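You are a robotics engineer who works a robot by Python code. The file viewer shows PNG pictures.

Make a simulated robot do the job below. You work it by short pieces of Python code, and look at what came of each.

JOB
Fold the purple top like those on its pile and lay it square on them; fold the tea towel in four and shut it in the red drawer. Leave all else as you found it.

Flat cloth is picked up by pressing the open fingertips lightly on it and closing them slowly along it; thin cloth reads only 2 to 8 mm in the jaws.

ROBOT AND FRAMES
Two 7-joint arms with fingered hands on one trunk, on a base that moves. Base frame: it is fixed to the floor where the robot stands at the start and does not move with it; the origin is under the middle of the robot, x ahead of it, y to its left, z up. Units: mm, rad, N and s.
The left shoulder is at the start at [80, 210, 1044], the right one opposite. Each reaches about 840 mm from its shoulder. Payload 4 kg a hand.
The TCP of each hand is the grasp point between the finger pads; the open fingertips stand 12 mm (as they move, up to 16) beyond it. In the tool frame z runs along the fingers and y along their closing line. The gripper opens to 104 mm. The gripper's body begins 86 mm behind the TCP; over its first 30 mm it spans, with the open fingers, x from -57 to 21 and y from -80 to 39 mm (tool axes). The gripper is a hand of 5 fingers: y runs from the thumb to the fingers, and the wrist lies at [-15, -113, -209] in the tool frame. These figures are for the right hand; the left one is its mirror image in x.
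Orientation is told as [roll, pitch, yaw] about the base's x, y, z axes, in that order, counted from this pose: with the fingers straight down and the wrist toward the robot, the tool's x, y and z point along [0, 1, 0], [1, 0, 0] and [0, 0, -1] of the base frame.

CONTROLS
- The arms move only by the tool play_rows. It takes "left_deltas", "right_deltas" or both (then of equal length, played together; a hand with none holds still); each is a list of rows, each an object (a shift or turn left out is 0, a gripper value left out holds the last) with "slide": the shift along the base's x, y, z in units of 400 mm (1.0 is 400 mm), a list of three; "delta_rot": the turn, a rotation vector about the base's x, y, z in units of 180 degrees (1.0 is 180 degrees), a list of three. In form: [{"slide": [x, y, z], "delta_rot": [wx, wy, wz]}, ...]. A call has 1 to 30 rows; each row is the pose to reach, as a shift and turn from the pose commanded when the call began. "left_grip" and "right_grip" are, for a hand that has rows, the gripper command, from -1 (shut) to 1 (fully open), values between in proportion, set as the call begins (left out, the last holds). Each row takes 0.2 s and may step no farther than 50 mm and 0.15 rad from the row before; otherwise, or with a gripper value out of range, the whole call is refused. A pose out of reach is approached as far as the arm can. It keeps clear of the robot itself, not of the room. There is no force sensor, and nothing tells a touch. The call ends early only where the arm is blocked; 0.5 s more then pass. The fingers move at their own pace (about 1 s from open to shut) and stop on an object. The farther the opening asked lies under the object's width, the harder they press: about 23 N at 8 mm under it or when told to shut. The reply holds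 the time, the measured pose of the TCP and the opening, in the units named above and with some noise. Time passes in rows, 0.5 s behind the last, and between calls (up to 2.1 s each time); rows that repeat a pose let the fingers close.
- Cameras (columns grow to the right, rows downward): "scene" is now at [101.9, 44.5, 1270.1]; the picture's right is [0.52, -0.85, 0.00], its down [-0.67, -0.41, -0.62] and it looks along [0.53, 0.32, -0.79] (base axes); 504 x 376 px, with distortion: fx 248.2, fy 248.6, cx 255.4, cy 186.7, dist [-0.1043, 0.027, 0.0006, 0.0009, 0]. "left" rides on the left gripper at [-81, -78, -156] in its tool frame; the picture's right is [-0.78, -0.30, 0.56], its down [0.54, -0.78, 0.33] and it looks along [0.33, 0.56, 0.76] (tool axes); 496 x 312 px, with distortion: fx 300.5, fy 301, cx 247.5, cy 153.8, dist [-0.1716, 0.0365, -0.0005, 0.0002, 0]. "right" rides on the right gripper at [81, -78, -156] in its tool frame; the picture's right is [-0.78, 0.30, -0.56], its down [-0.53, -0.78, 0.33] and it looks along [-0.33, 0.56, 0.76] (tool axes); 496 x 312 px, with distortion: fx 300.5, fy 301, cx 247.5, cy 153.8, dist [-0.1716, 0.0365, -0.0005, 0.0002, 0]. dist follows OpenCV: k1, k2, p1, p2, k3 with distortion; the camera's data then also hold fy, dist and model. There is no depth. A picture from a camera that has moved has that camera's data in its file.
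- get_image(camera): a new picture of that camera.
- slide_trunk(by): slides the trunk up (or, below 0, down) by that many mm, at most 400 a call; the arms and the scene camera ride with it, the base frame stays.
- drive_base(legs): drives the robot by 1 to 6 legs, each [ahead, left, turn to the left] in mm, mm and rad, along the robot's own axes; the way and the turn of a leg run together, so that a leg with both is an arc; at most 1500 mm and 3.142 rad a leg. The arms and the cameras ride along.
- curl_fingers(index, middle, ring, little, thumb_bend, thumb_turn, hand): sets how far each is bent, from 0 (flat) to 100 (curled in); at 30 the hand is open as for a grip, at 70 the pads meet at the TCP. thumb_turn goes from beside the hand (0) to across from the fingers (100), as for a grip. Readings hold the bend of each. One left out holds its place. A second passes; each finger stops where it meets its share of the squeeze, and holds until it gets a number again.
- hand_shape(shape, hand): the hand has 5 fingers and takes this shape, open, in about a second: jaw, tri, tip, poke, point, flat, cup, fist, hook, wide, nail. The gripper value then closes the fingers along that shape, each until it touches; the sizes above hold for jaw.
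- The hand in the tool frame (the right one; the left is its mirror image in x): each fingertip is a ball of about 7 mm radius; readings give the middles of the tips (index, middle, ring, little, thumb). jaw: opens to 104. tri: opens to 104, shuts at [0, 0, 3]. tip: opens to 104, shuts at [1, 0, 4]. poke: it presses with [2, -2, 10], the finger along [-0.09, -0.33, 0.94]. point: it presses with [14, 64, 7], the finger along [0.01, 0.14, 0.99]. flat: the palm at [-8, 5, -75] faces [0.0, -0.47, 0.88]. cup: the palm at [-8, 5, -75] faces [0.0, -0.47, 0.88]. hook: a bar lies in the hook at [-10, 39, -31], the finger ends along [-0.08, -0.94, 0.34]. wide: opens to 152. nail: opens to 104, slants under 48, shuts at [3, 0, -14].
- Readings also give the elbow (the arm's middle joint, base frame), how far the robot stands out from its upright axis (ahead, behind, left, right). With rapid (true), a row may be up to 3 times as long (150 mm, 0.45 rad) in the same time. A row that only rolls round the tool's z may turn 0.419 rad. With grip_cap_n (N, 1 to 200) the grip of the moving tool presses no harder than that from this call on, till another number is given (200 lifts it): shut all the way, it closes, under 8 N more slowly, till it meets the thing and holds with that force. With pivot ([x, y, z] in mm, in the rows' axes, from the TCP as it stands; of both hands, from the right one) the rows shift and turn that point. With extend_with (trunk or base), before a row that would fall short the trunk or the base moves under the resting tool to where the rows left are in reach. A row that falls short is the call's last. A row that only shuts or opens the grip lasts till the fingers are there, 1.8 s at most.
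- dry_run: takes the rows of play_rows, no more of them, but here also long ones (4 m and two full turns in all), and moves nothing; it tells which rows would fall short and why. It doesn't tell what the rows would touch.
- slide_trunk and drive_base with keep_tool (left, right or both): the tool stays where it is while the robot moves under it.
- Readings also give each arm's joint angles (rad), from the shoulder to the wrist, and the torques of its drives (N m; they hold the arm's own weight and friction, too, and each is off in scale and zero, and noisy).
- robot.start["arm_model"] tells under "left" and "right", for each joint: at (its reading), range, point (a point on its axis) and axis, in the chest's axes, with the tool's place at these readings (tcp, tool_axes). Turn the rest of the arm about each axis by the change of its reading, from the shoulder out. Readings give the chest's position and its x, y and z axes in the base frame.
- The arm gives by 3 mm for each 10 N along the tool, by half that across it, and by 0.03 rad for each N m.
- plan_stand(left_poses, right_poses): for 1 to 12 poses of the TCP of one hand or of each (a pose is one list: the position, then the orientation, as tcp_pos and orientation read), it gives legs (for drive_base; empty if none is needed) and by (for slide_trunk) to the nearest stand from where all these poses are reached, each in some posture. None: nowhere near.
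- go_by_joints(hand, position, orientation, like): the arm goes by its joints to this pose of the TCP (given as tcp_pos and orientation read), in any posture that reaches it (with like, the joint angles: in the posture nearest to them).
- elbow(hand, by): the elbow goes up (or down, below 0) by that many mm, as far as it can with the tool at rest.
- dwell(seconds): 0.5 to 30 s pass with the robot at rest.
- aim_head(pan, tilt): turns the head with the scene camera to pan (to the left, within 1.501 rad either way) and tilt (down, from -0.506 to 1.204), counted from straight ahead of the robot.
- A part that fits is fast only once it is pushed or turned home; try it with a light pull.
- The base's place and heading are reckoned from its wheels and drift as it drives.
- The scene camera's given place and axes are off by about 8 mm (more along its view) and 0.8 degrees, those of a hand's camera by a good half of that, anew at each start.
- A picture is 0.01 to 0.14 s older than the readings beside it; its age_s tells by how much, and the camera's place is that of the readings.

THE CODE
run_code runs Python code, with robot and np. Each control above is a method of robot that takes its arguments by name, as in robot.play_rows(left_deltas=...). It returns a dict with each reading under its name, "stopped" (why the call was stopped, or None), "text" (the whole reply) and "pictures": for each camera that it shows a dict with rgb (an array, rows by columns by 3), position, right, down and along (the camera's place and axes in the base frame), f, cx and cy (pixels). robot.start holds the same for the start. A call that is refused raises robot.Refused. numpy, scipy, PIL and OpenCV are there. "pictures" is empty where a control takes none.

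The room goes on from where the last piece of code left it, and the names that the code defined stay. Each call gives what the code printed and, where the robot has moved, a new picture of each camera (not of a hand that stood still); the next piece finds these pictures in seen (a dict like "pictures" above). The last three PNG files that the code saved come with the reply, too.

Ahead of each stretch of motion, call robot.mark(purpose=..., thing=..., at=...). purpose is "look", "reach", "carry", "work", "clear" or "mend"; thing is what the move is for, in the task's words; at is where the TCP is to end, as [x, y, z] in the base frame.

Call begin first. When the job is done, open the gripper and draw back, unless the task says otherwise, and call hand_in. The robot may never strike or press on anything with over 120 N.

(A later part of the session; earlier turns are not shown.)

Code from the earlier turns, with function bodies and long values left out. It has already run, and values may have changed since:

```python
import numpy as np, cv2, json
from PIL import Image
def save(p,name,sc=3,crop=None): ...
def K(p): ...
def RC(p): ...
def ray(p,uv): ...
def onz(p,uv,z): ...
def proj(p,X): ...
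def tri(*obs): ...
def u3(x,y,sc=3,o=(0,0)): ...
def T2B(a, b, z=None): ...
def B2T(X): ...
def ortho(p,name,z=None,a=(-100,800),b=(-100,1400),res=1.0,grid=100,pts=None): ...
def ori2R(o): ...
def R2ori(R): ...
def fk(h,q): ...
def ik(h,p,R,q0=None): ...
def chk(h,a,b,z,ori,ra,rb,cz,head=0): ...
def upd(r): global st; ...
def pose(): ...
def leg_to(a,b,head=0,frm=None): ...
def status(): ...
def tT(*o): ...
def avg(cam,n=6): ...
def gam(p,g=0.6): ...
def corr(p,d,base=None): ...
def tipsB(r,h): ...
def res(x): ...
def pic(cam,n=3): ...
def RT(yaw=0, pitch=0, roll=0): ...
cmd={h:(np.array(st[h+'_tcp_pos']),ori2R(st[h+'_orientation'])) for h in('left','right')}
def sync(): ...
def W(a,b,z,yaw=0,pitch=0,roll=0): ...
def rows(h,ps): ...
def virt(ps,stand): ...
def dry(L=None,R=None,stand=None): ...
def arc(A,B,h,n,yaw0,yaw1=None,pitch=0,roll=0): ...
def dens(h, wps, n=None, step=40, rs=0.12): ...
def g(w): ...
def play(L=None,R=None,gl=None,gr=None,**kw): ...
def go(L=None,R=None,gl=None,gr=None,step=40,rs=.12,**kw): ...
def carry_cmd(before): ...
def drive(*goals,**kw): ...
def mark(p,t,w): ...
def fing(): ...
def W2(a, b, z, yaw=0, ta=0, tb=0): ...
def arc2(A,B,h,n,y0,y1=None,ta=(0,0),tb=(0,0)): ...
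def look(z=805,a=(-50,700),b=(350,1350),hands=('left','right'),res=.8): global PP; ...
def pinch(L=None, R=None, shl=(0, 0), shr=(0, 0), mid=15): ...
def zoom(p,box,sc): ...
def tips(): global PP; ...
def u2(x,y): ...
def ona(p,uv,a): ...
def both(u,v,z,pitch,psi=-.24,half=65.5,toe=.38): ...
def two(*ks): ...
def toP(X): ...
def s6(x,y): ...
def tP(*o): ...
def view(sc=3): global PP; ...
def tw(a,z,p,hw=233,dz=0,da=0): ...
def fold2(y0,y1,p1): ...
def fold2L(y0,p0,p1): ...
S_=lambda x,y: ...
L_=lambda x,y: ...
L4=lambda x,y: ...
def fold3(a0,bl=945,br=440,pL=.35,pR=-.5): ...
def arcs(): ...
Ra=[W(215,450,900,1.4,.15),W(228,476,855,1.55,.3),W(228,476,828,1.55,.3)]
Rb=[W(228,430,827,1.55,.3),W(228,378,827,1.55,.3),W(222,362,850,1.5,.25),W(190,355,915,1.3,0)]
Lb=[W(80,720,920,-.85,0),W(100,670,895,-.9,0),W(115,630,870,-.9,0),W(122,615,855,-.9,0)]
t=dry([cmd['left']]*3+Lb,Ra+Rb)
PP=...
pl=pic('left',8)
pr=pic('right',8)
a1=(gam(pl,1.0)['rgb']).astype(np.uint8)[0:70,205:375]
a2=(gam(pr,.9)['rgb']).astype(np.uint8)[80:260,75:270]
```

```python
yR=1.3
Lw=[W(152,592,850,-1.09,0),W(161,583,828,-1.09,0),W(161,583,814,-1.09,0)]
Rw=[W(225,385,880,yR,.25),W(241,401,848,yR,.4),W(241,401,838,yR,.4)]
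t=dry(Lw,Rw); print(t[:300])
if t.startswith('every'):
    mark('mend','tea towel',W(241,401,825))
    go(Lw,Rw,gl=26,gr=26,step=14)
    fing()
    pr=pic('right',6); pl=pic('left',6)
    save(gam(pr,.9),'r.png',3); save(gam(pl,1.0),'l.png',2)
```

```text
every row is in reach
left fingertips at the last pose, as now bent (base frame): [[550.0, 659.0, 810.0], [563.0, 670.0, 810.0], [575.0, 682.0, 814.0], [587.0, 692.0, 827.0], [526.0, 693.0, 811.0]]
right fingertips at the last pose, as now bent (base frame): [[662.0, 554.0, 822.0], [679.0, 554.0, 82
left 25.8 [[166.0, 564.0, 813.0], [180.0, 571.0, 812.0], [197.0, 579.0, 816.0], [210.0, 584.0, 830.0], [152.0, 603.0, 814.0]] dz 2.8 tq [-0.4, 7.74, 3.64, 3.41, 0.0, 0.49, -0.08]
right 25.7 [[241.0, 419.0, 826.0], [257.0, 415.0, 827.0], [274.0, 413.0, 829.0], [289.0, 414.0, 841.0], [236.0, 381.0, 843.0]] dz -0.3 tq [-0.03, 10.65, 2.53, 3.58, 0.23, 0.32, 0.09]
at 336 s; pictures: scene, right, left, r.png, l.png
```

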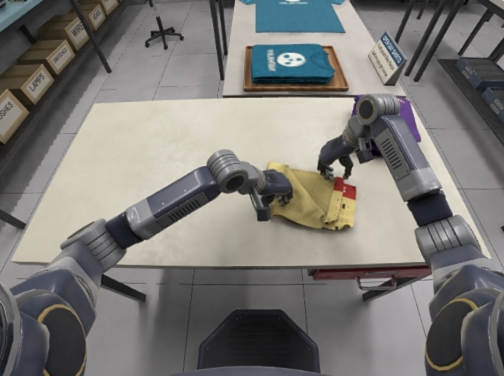

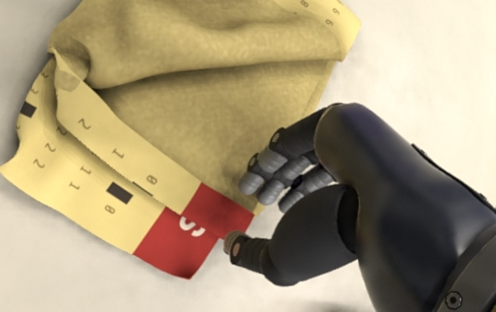

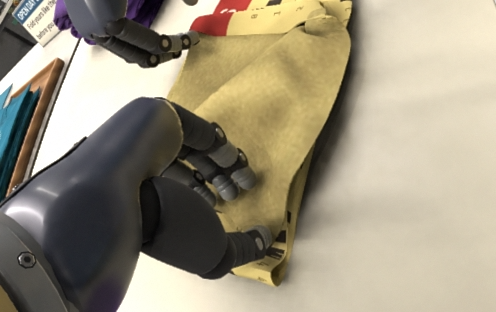

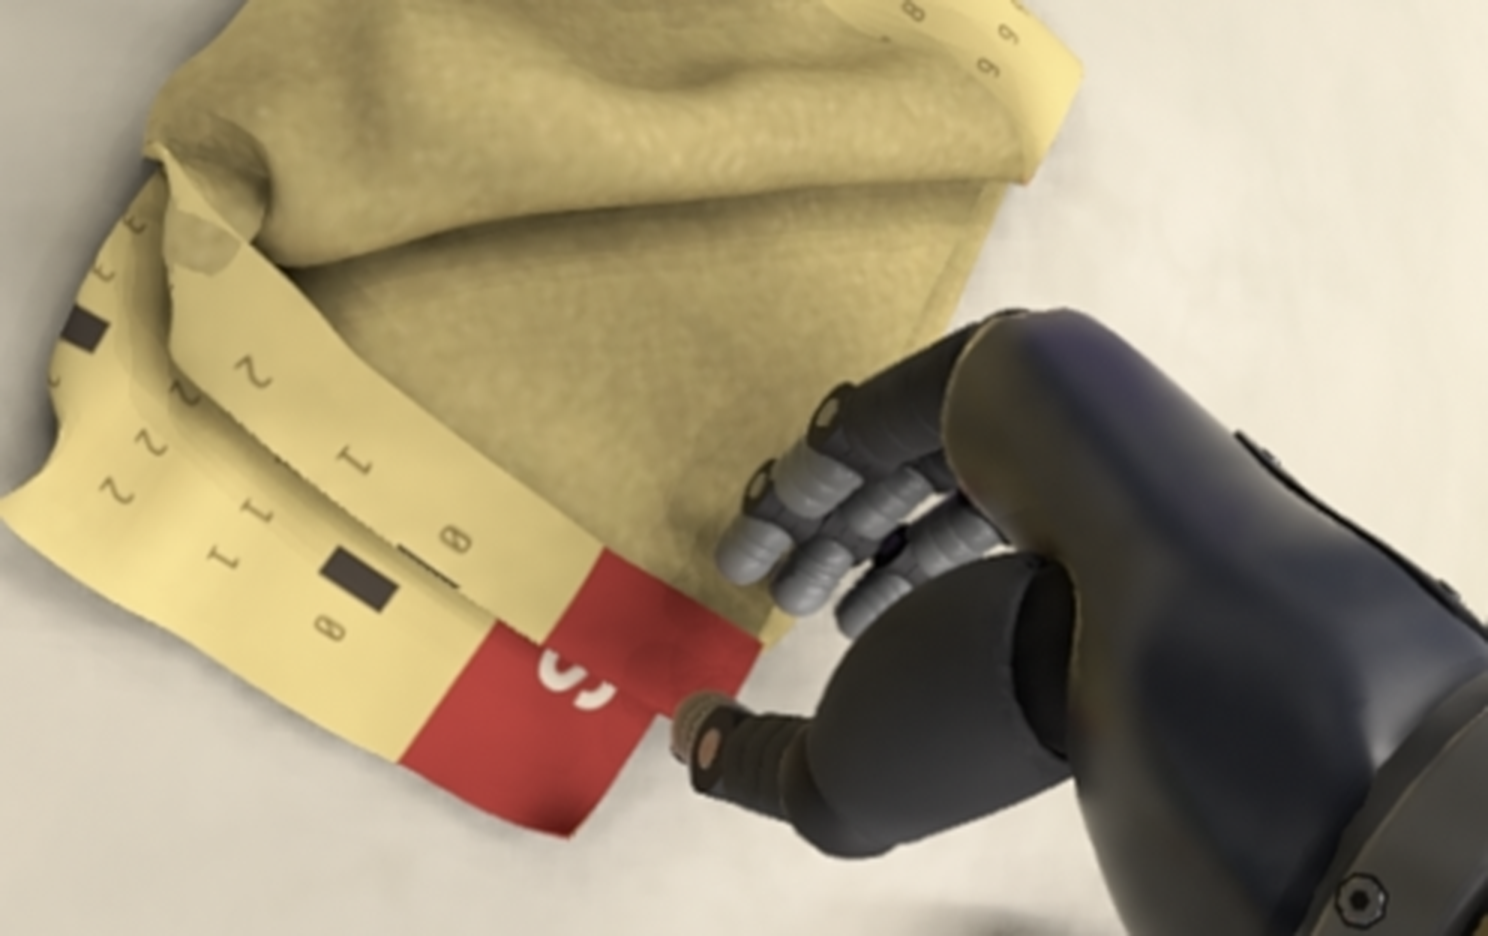

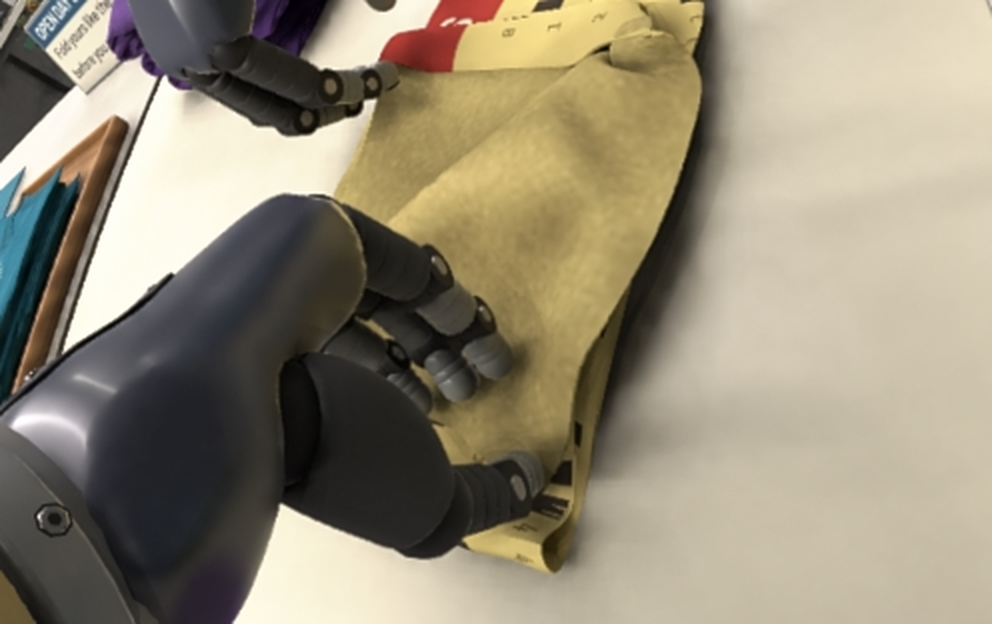

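```python
print('corner',tT((pl,u2(380,60)),(pr,u3(764,645))), tT((PP['left'],u3(667,43)),(pr,u3(764,645))), tT((PP['right'],u2(503,404)),(pr,u3(764,645))))
print('border',tT((PP['left'],u3(757,72)),(pr,u3(605,548))))
print('apex',B2T(onz(pr,u3(543,643),808)).round(),B2T(onz(pr,u3(660,713),808)).round(),'L3 corner',B2T(onz(pr,u3(570,838),812)).round(),B2T(onz(pr,u3(400,765),804)).round(),B2T(onz(pr,u3(2,505),812)).round())
```

```text
corner (array([253.9, 399. , 819.6]), array([0.1, 0.1])) (array([253.9, 399.5, 820.9]), array([0.6, 0.6])) (array([250.3, 399.8, 824.3]), array([1.2, 1.2]))
border (array([214.9, 411.8, 806.6]), array([1., 1.]))
apex [206. 387. 808.] [238. 377. 808.] L3 corner [223. 345. 812.] [182. 352. 804.] [ 91. 386. 812.]
at 336 s; pictures: none, as the robot has not moved
```

```python
def byidx(h,a,b,z,yaw,pitch,w):
    Rm=RT(yaw,pitch); s=1 if h=='right' else -1
    return (T2B(a,b,z)-Rm@np.array([6*s,7+w/2,4.]),Rm)
I=lambda a,b,z:byidx('right',a,b,z,yR,.4,44)
go(None,[I(250,422,820),I(251,420,813.5)],gr=44,step=8)
fing()
go(None,[I(248,402,813.5),I(241,386,815),I(232,370,816)],step=8)
fing()
pr=pic('right',4); pl=pic('left',4)
save(gam(pr,.9),'r.png',2); save(gam(pl,1.0),'l.png',2)
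```

```text
left 26.4 [[165.0, 564.0, 813.0], [181.0, 573.0, 813.0], [197.0, 579.0, 816.0], [211.0, 584.0, 830.0], [152.0, 603.0, 814.0]] dz 2.9 tq [0.04, 7.92, 3.38, 3.68, -0.01, 0.39, -0.12]
right 42.0 [[252.0, 420.0, 813.0], [268.0, 416.0, 813.0], [285.0, 414.0, 816.0], [301.0, 416.0, 827.0], [243.0, 367.0, 837.0]] dz -0.1 tq [-0.6, 11.4, 2.03, 3.43, 0.21, 0.32, 0.1]
left 24.8 [[166.0, 564.0, 813.0], [181.0, 571.0, 813.0], [197.0, 579.0, 816.0], [211.0, 584.0, 830.0], [152.0, 603.0, 814.0]] dz 3.0 tq [0.06, 7.77, 3.38, 3.57, 0.02, 0.38, -0.16]
right 42.0 [[231.0, 370.0, 816.0], [247.0, 366.0, 816.0], [265.0, 364.0, 820.0], [280.0, 367.0, 830.0], [222.0, 317.0, 841.0]] dz 0.6 tq [-0.27, 10.93, 1.74, 3.58, 0.19, 0.14, 0.15]
at 339 s; pictures: scene, right, r.png, l.png
```

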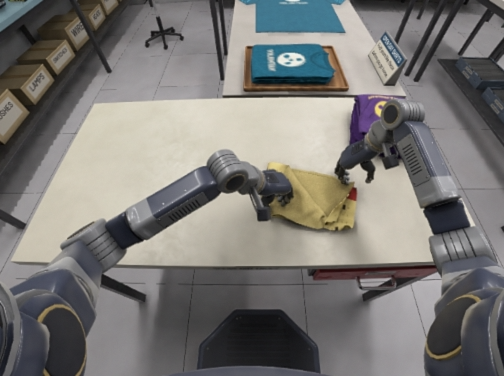

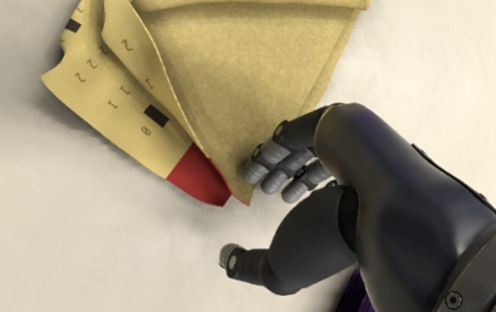

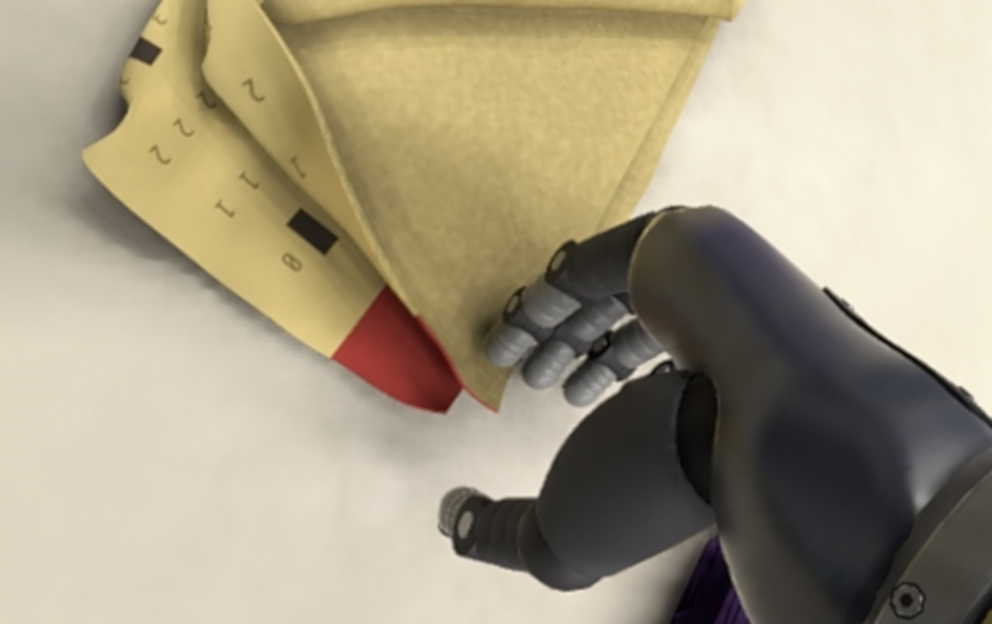

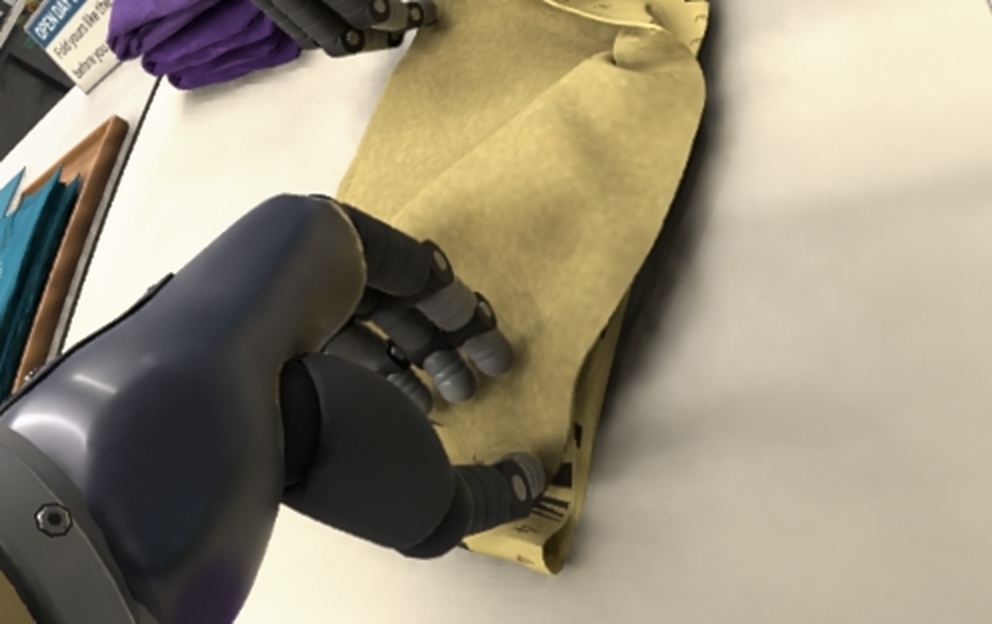

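```python
go(None,[I(200,381,815),I(168,391,816),I(142,399,818),I(130,396,820)],step=12)
fing()
pr=pic('right',4); pl=pic('left',4)
save(gam(pr,.9),'r.png',2); save(gam(pl,1.0),'l.png',2)
ps=pic('scene',4); ortho(gam(ps,.9),'o.png',z=806,a=(-20,330),b=(300,720),grid=50,res=.35);
```

```text
left 18.7 [[163.0, 569.0, 813.0], [180.0, 575.0, 813.0], [192.0, 586.0, 816.0], [207.0, 592.0, 829.0], [154.0, 597.0, 815.0]] dz 2.3 tq [-0.01, 8.55, 3.79, 3.77, 0.09, 0.33, -0.13]
right 42.0 [[131.0, 398.0, 820.0], [147.0, 394.0, 820.0], [164.0, 392.0, 824.0], [180.0, 394.0, 834.0], [121.0, 344.0, 845.0]] dz 0.8 tq [-0.64, 7.96, 1.8, 3.01, 0.33, 0.21, 0.2]
at 341 s; pictures: scene, right, left, r.png, l.png, o.png
```

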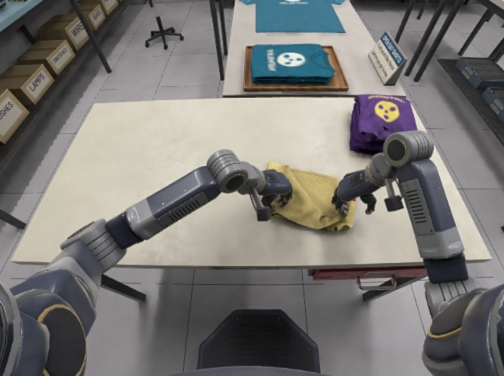

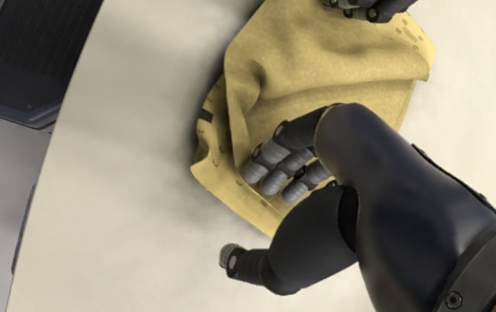

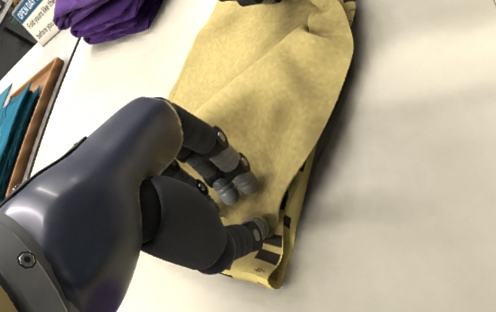

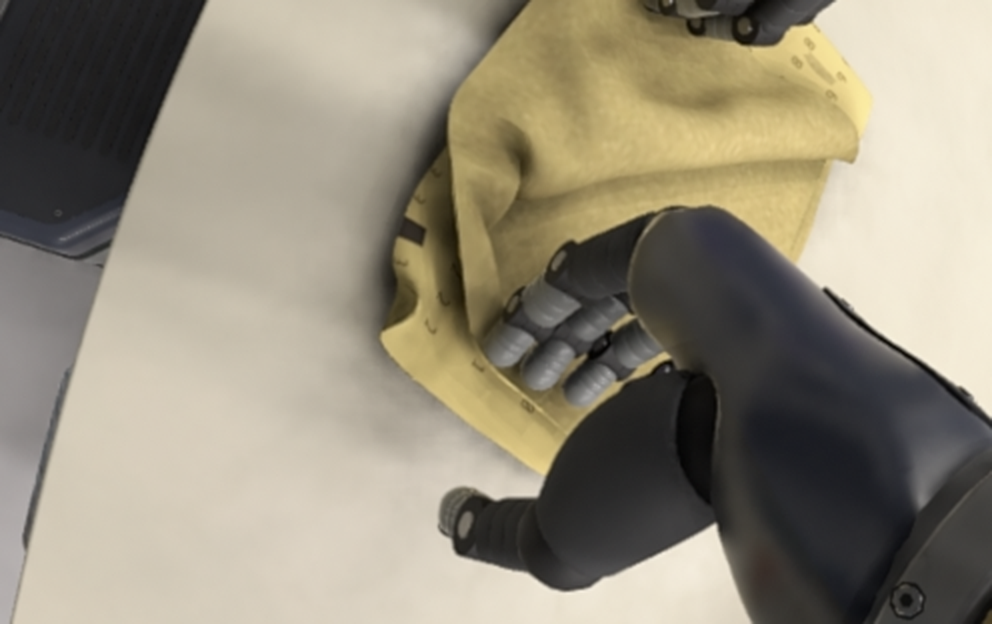

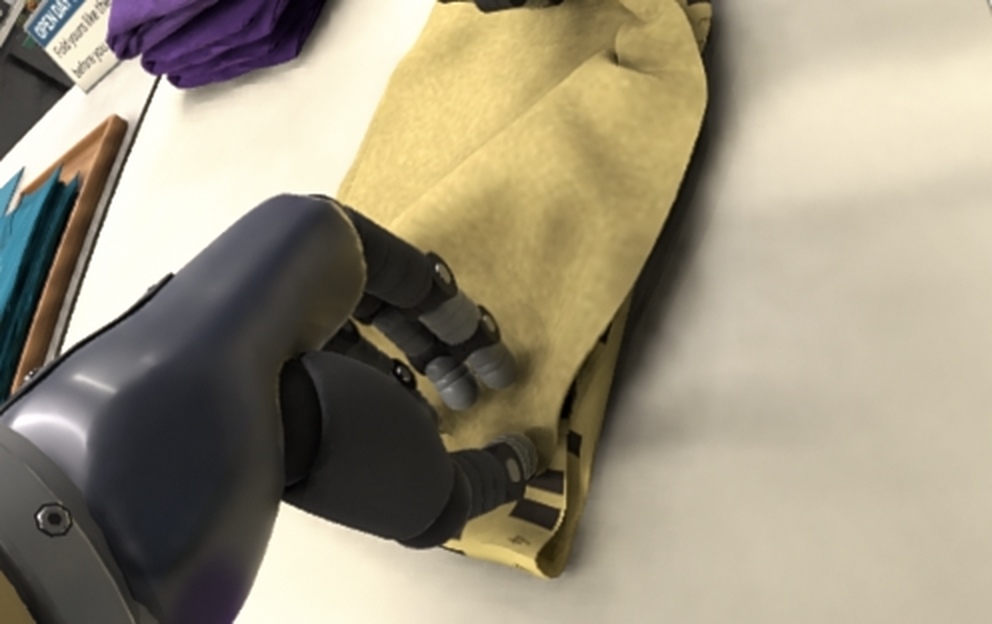

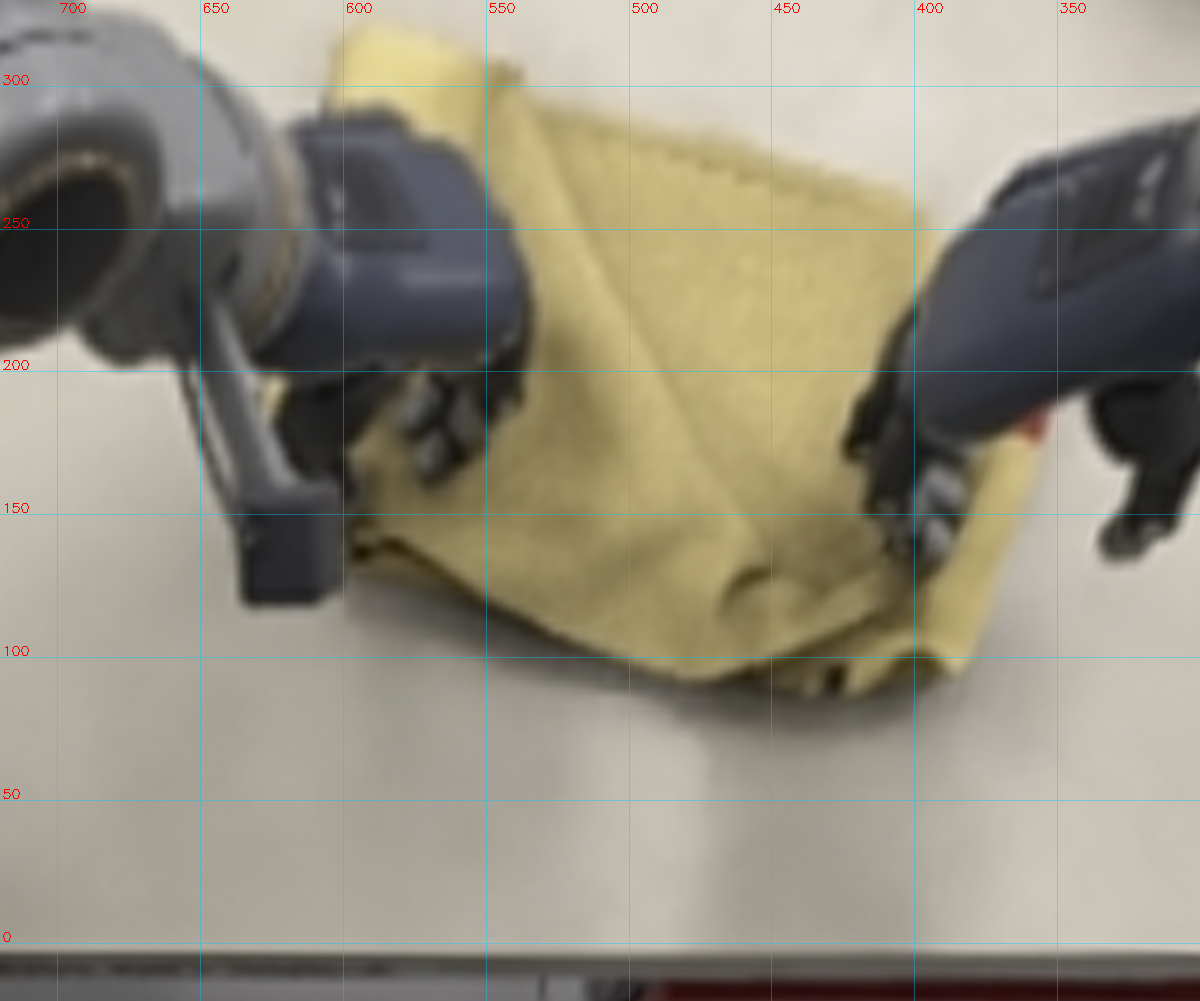

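```python
mark('mend','tea towel',W(232,365,825))
play([W(161,583,814,-1.09,0)]*3,None,gl=0)
fing()
go([W(162,580,832,-1.09,0),W(170,565,872,-1.09,0)],[W(122,362,865,yR,.3),W(90,300,915,1.1,.1)],step=18)
fing()
pr=pic('right',4); pl=pic('left',4)
save(gam(pr,.9),'r.png',2); save(gam(pl,1.0),'l.png',2)
ps=pic('scene',4); ortho(gam(ps,.9),'o.png',z=806,a=(-20,330),b=(300,720),grid=50,res=.35);
```

```text
left 7.8 [[159.0, 574.0, 812.0], [174.0, 582.0, 813.0], [188.0, 591.0, 814.0], [203.0, 597.0, 827.0], [161.0, 584.0, 815.0]] dz 0.4 tq [0.05, 9.02, 4.23, 4.28, 0.06, 0.7, -0.14]
right 42.0 [[131.0, 398.0, 820.0], [147.0, 394.0, 820.0], [164.0, 392.0, 824.0], [180.0, 394.0, 834.0], [122.0, 344.0, 845.0]] dz 0.8 tq [-0.09, 7.64, 1.63, 3.39, 0.22, 0.24, 0.13]
left 0.0 [[168.0, 558.0, 868.0], [183.0, 567.0, 869.0], [198.0, 574.0, 871.0], [212.0, 581.0, 884.0], [172.0, 567.0, 870.0]] dz -0.2 tq [0.23, 9.59, 4.69, 4.06, 0.0, 0.95, -0.11]
right 42.0 [[98.0, 329.0, 907.0], [113.0, 322.0, 907.0], [129.0, 315.0, 911.0], [143.0, 312.0, 923.0], [76.0, 274.0, 914.0]] dz -0.6 tq [0.03, 7.65, 2.76, 2.3, 0.42, 0.6, 0.17]
at 344 s; pictures: scene, right, left, r.png, l.png, o.png
```

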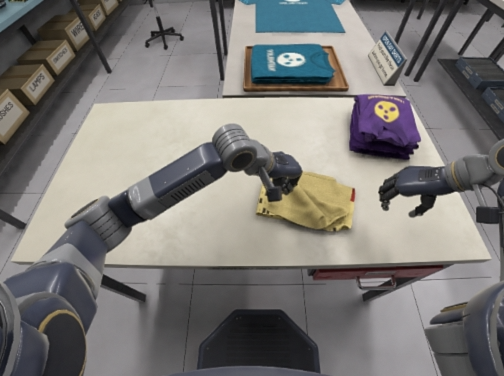

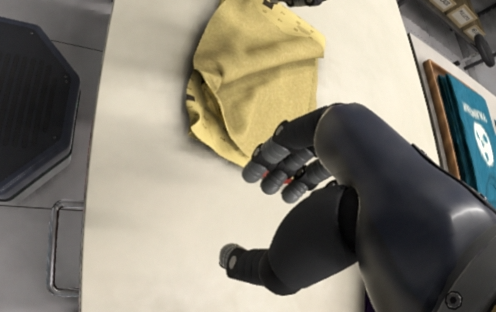

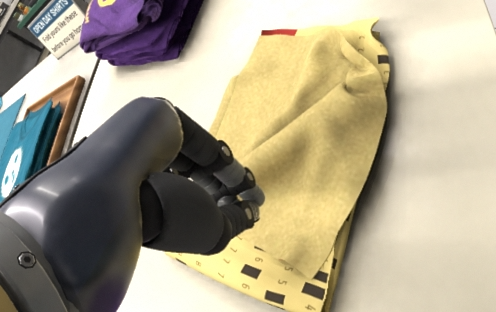

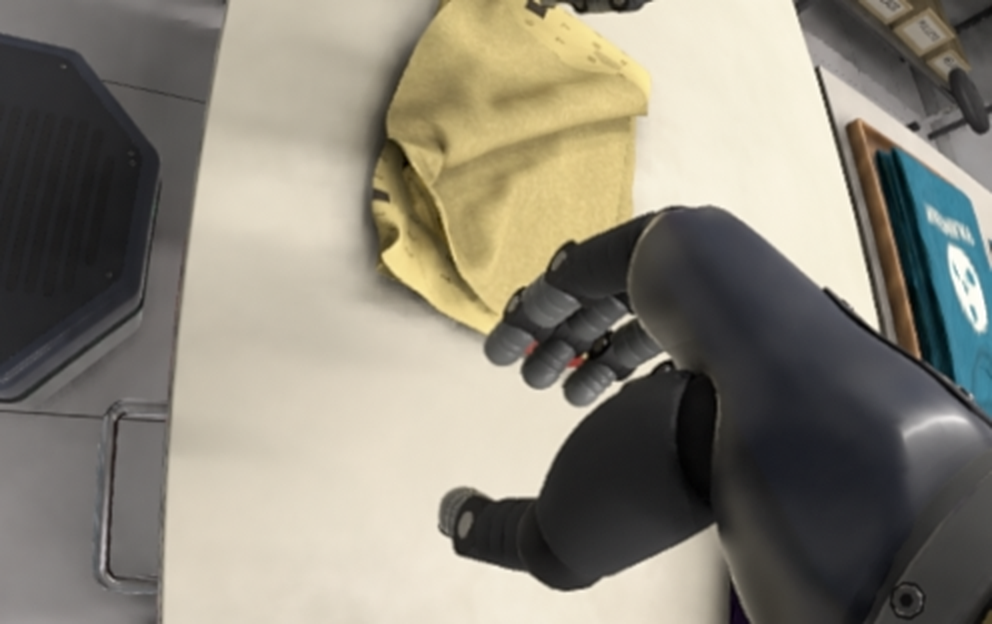

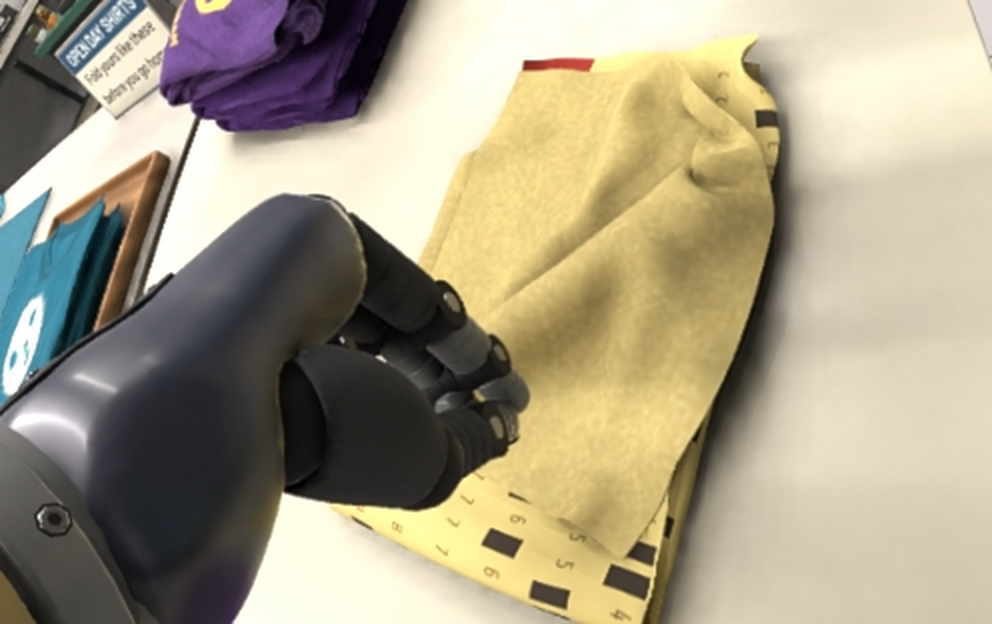

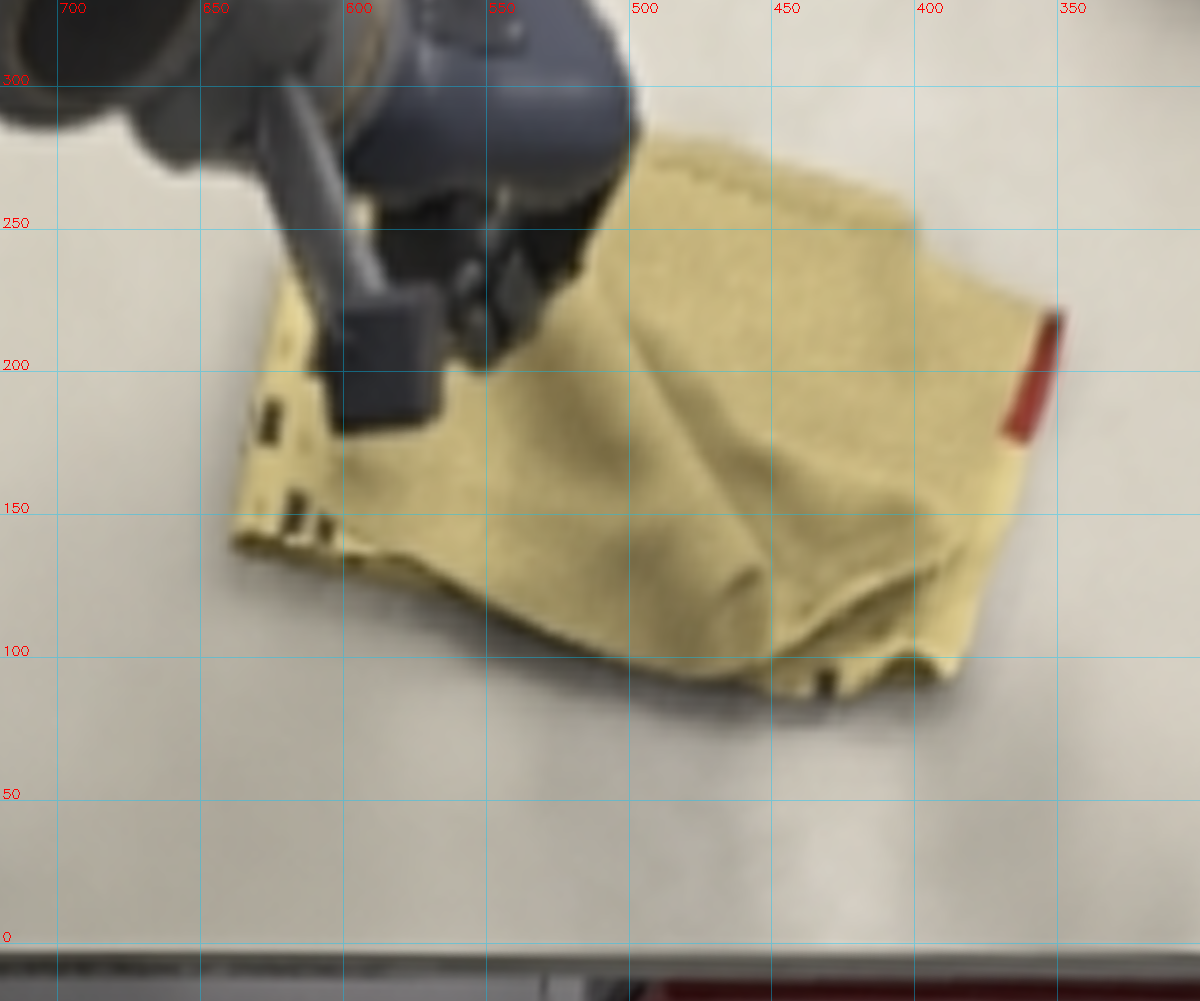

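```python
c=B2T(onz(pl,u2(622,557),818)); print(c.round(),B2T(onz(pl,u2(510,495),814)).round(),B2T(onz(pl,u2(678,465),820)).round())
d=np.array([.46,-.89]); p=c[:2]+d*(9+28); print(p)
go([W(p[0],p[1],850,-1.09,0),W(p[0],p[1],826,-1.09,0),W(p[0],p[1],812,-1.09,0)],gl=40,step=11)
fing()
pinch(L=True,shl=(0,0),mid=17)
fing()
go([W(p[0]+1,p[1]-2,830,-1.09,0),W(p[0]+8,p[1]-15,870,-1.09,0)],step=16)
fing()
pr=pic('right',4); pl=pic('left',4)
save(gam(pr,.9),'r.png',4,crop=(120,0,400,200)); save(gam(pl,1.0),'l.png',2)
```

```text
[149. 606. 818.] [202. 586. 814.] [129. 573. 820.]
[166.40269171 573.05038331]
left 39.2 [[175.0, 548.0, 812.0], [190.0, 556.0, 812.0], [206.0, 562.0, 816.0], [221.0, 569.0, 828.0], [156.0, 600.0, 813.0]] dz 3.9 tq [-0.24, 7.64, 3.14, 2.82, -0.03, 0.35, -0.19]
right 42.0 [[98.0, 328.0, 907.0], [113.0, 321.0, 907.0], [129.0, 315.0, 911.0], [144.0, 311.0, 923.0], [76.0, 274.0, 914.0]] dz -0.7 tq [-0.51, 7.65, 2.33, 1.74, 0.45, 0.58, 0.11]
left 11.0 [[170.0, 561.0, 811.0], [184.0, 570.0, 811.0], [197.0, 579.0, 814.0], [213.0, 585.0, 826.0], [167.0, 577.0, 814.0]] dz 1.9 tq [-0.08, 8.36, 3.2, 3.76, 0.12, 0.2, -0.13]
right 42.0 [[98.0, 329.0, 907.0], [112.0, 322.0, 907.0], [128.0, 316.0, 912.0], [143.0, 312.0, 923.0], [75.0, 274.0, 915.0]] dz -0.2 tq [-0.12, 7.96, 2.59, 1.87, 0.55, 0.47, 0.17]
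left 7.0 [[174.0, 547.0, 867.0], [189.0, 557.0, 868.0], [202.0, 568.0, 870.0], [217.0, 573.0, 882.0], [173.0, 562.0, 870.0]] dz 0.5 tq [0.51, 9.9, 4.69, 4.33, -0.05, 0.96, -0.15]
right 42.0 [[98.0, 329.0, 907.0], [112.0, 322.0, 907.0], [128.0, 316.0, 912.0], [143.0, 312.0, 923.0], [76.0, 274.0, 915.0]] dz -0.1 tq [0.0, 7.89, 2.56, 2.23, 0.49, 0.46, 0.13]
at 349 s; pictures: scene, left, r.png, l.png
```

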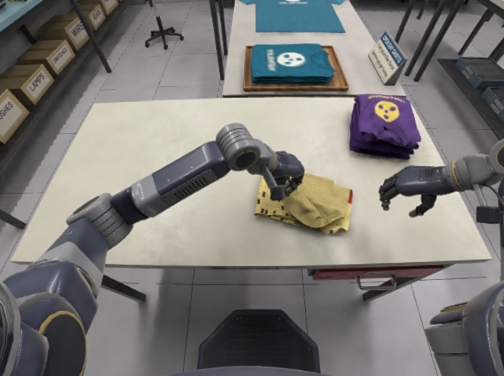

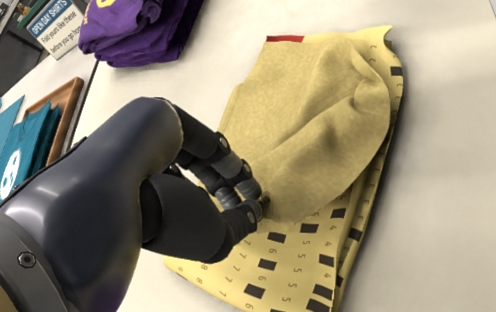

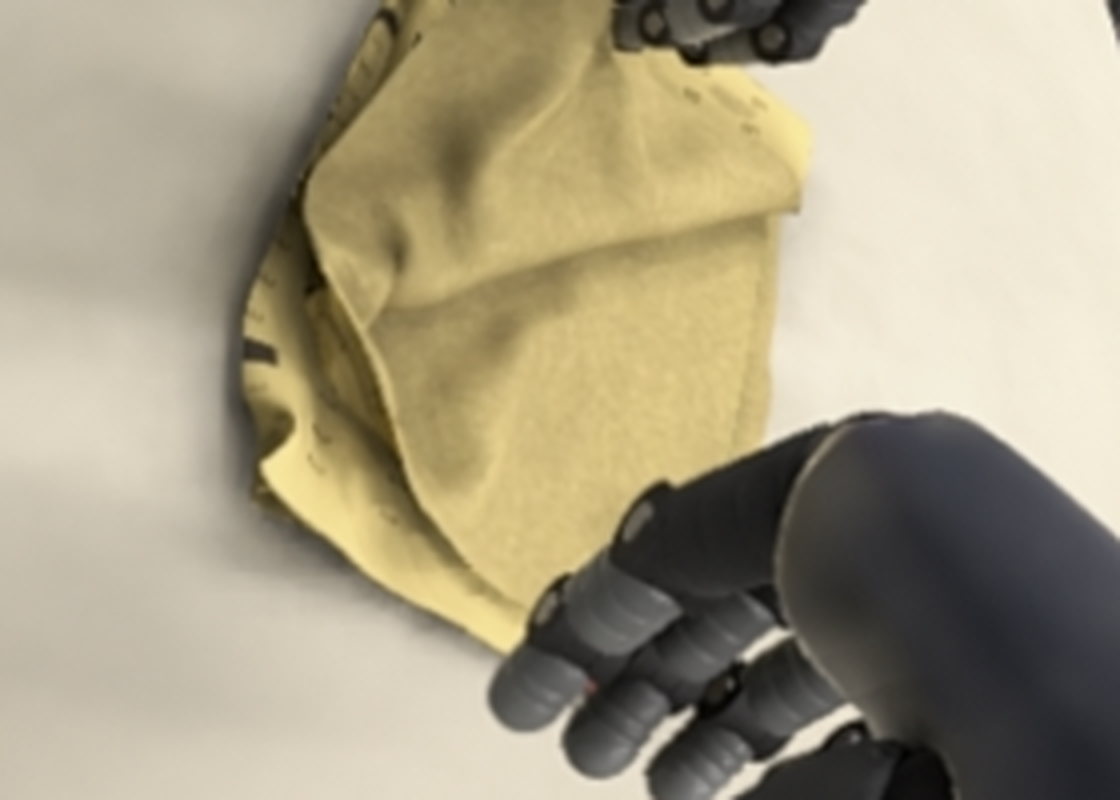

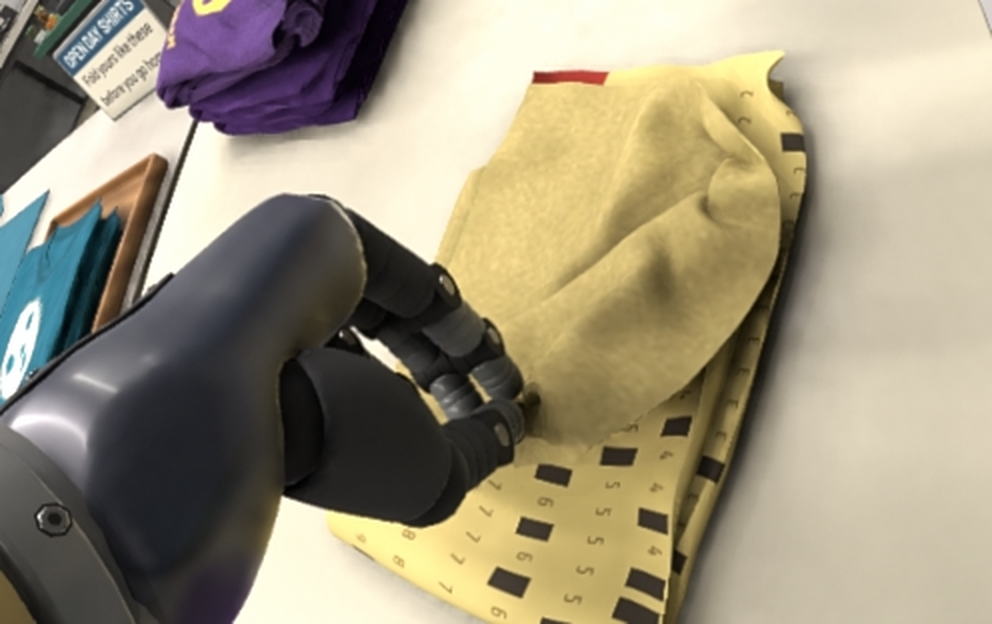

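```python
for pe in (.3,.15,0):
    Lw=[W(192,515,888,-1.09,pe*.3),W(203,465,880,-1.09,pe*.7),W(208,428,852,-1.09,pe),W(209,412,832,-1.09,pe)]
    t=dry(Lw); print(pe,t[:160])
    if t.startswith('every'): break
if t.startswith('every'):
    go(Lw,step=18)
    fing()
    pr=pic('right',4); pl=pic('left',4)
    save(gam(pr,.9),'r.png',3); save(gam(pl,1.0),'l.png',2)
    ps=pic('scene',4); ortho(gam(ps,.9),'o.png',z=806,a=(-20,330),b=(300,720),grid=50,res=.35);
```

```text
0.3 every row is in reach
left fingertips at the last pose, as now bent (base frame): [[638.0, 517.0, 825.0], [649.0, 530.0, 826.0], [659.0, 542.0, 830.0], [674.0, 
left 7.0 [[210.0, 400.0, 825.0], [225.0, 410.0, 826.0], [239.0, 419.0, 829.0], [255.0, 423.0, 840.0], [210.0, 414.0, 832.0]] dz -0.7 tq [0.41, 16.32, 2.63, 3.44, 0.04, 0.6, -0.06]
right 42.0 [[98.0, 329.0, 907.0], [112.0, 322.0, 907.0], [129.0, 315.0, 912.0], [143.0, 312.0, 923.0], [76.0, 274.0, 915.0]] dz -0.3 tq [-0.42, 8.07, 2.57, 2.43, 0.52, 0.5, 0.19]
at 352 s; pictures: scene, left, r.png, l.png, o.png
```

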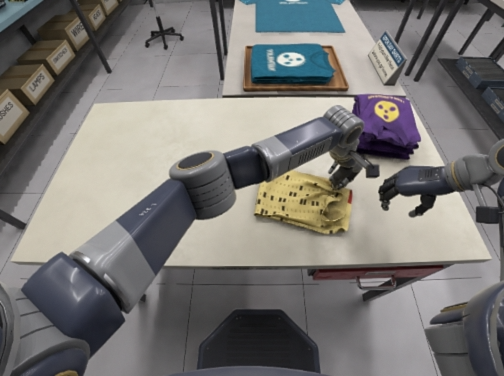

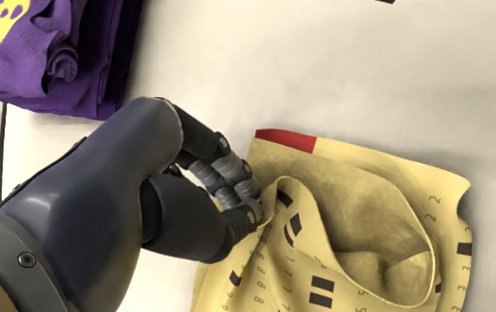

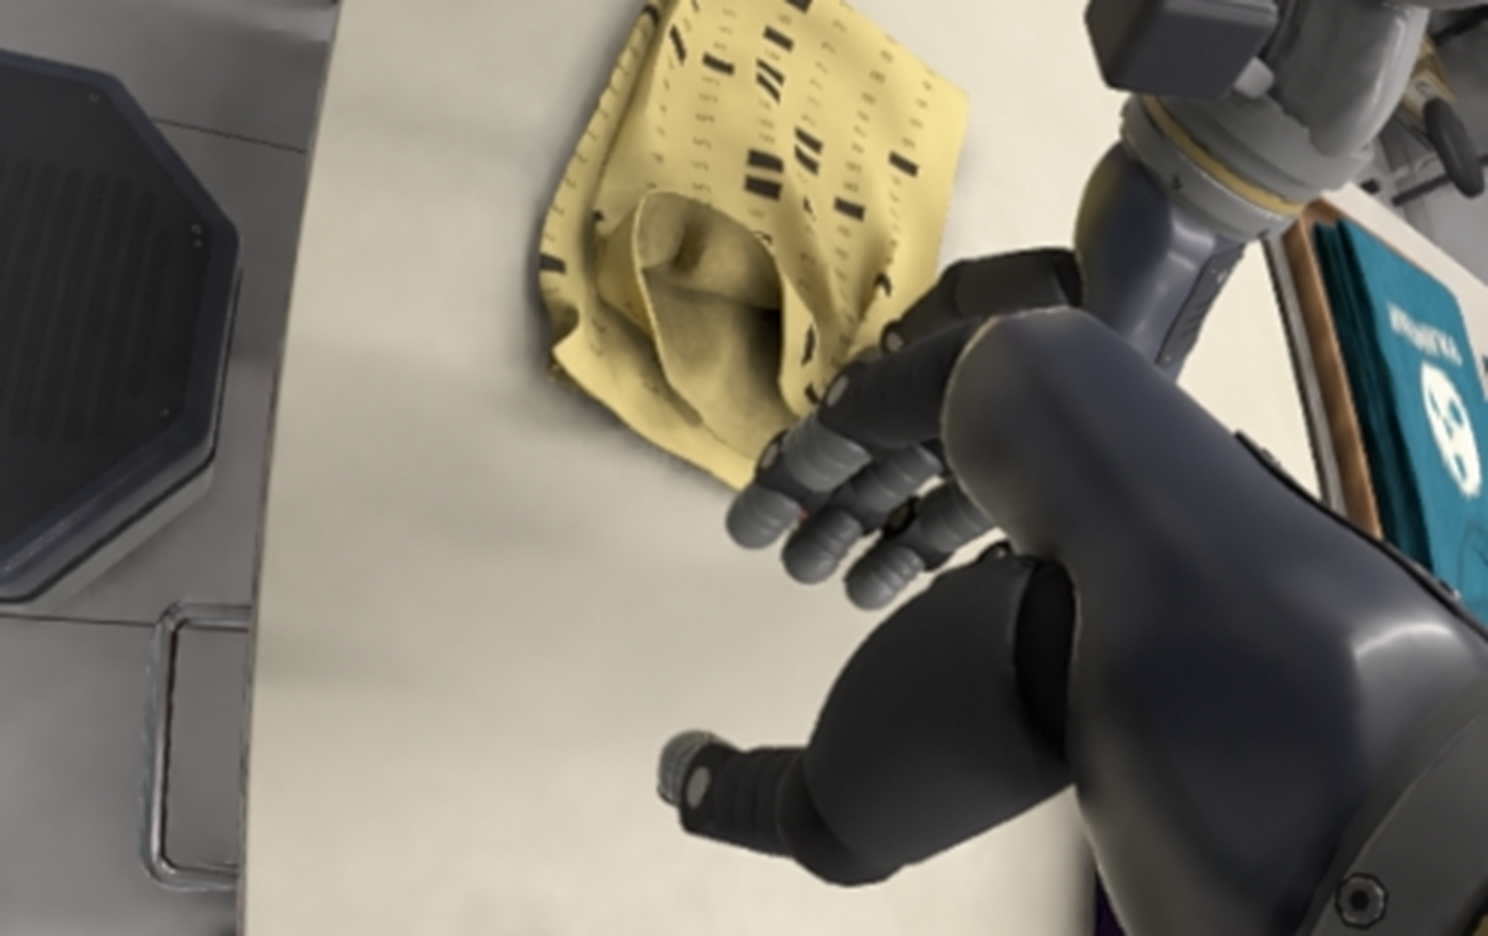

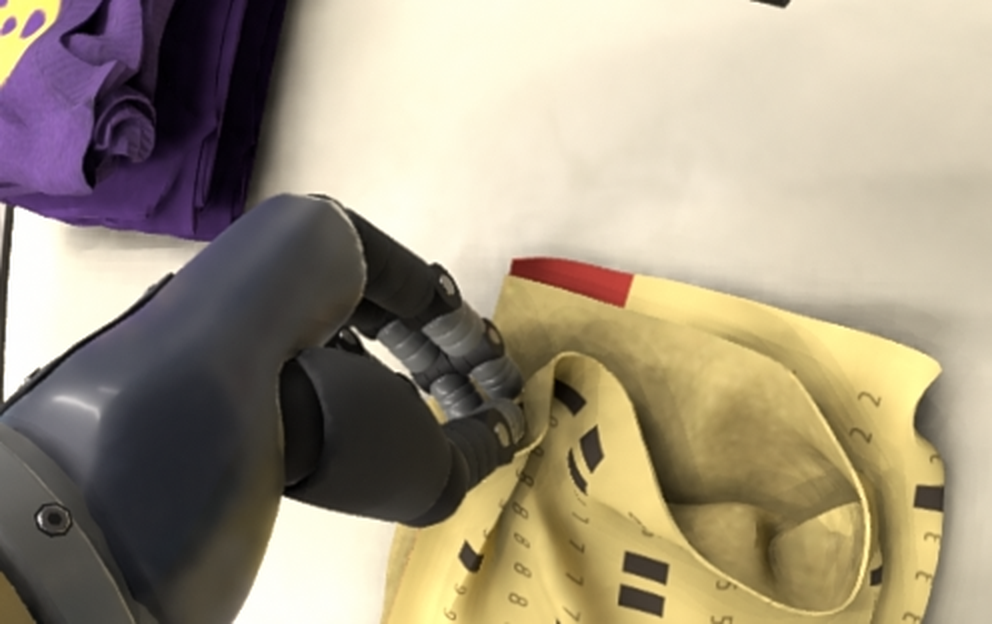

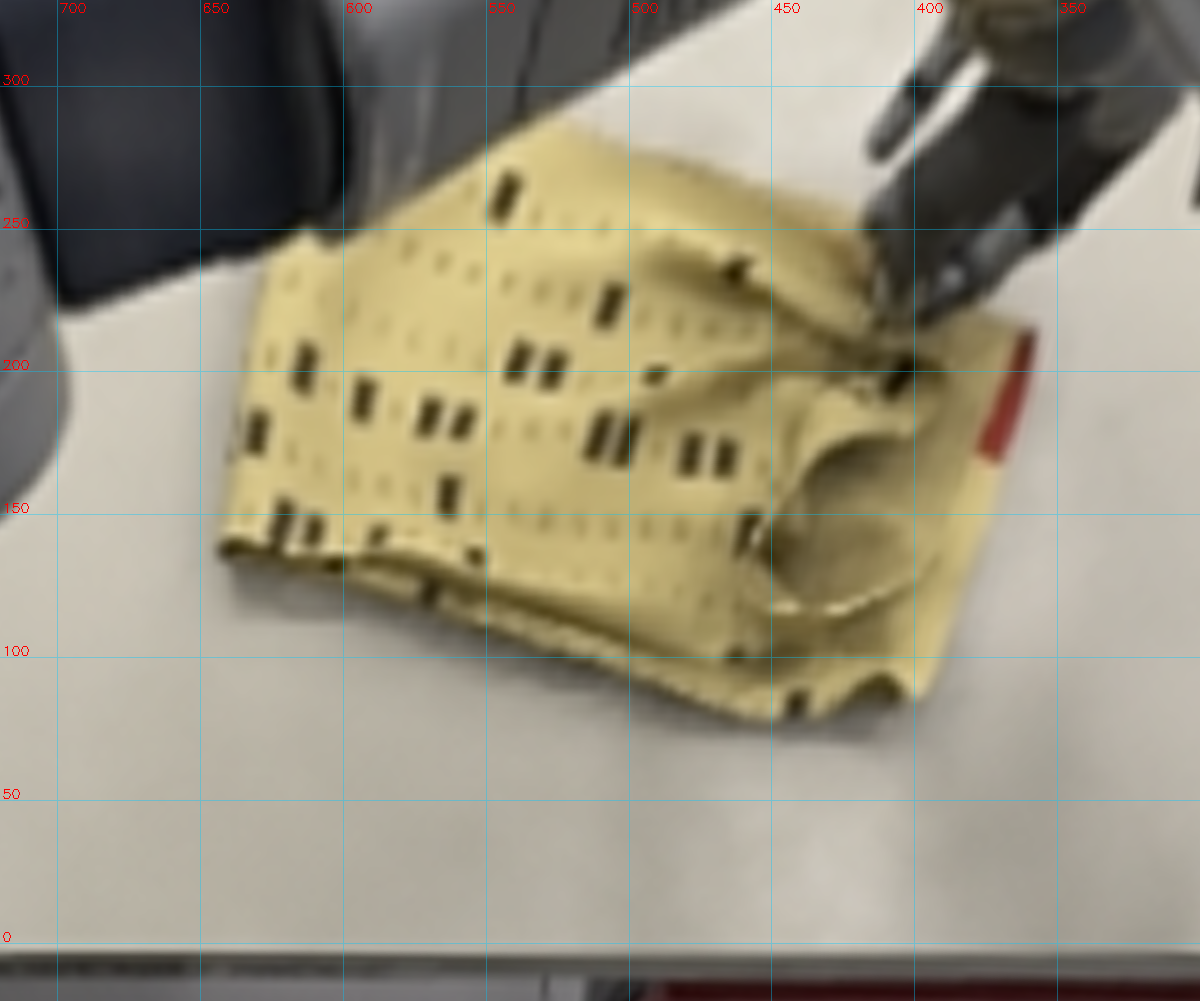

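```python
mark('clear','tea towel',W(160,640,930))
play([W(211,408,834,-1.09,.25)]*2,gl=30)
go([W(218,398,862,-1.09,.15),W(205,440,915,-1.09,0),W(170,600,925,-.9,0),W(150,660,915,-.8,0)],step=36)
pr=pic('right',4); pl=pic('left',4)
save(gam(pr,.9),'r.png',4,crop=(120,0,400,200)); save(gam(pl,1.0),'l.png',2)
ps=pic('scene',4); ortho(gam(ps,.9),'o.png',z=806,a=(-20,330),b=(300,720),grid=50,res=.35);
```

```text
at 355 s; pictures: scene, left, r.png, l.png, o.png
```

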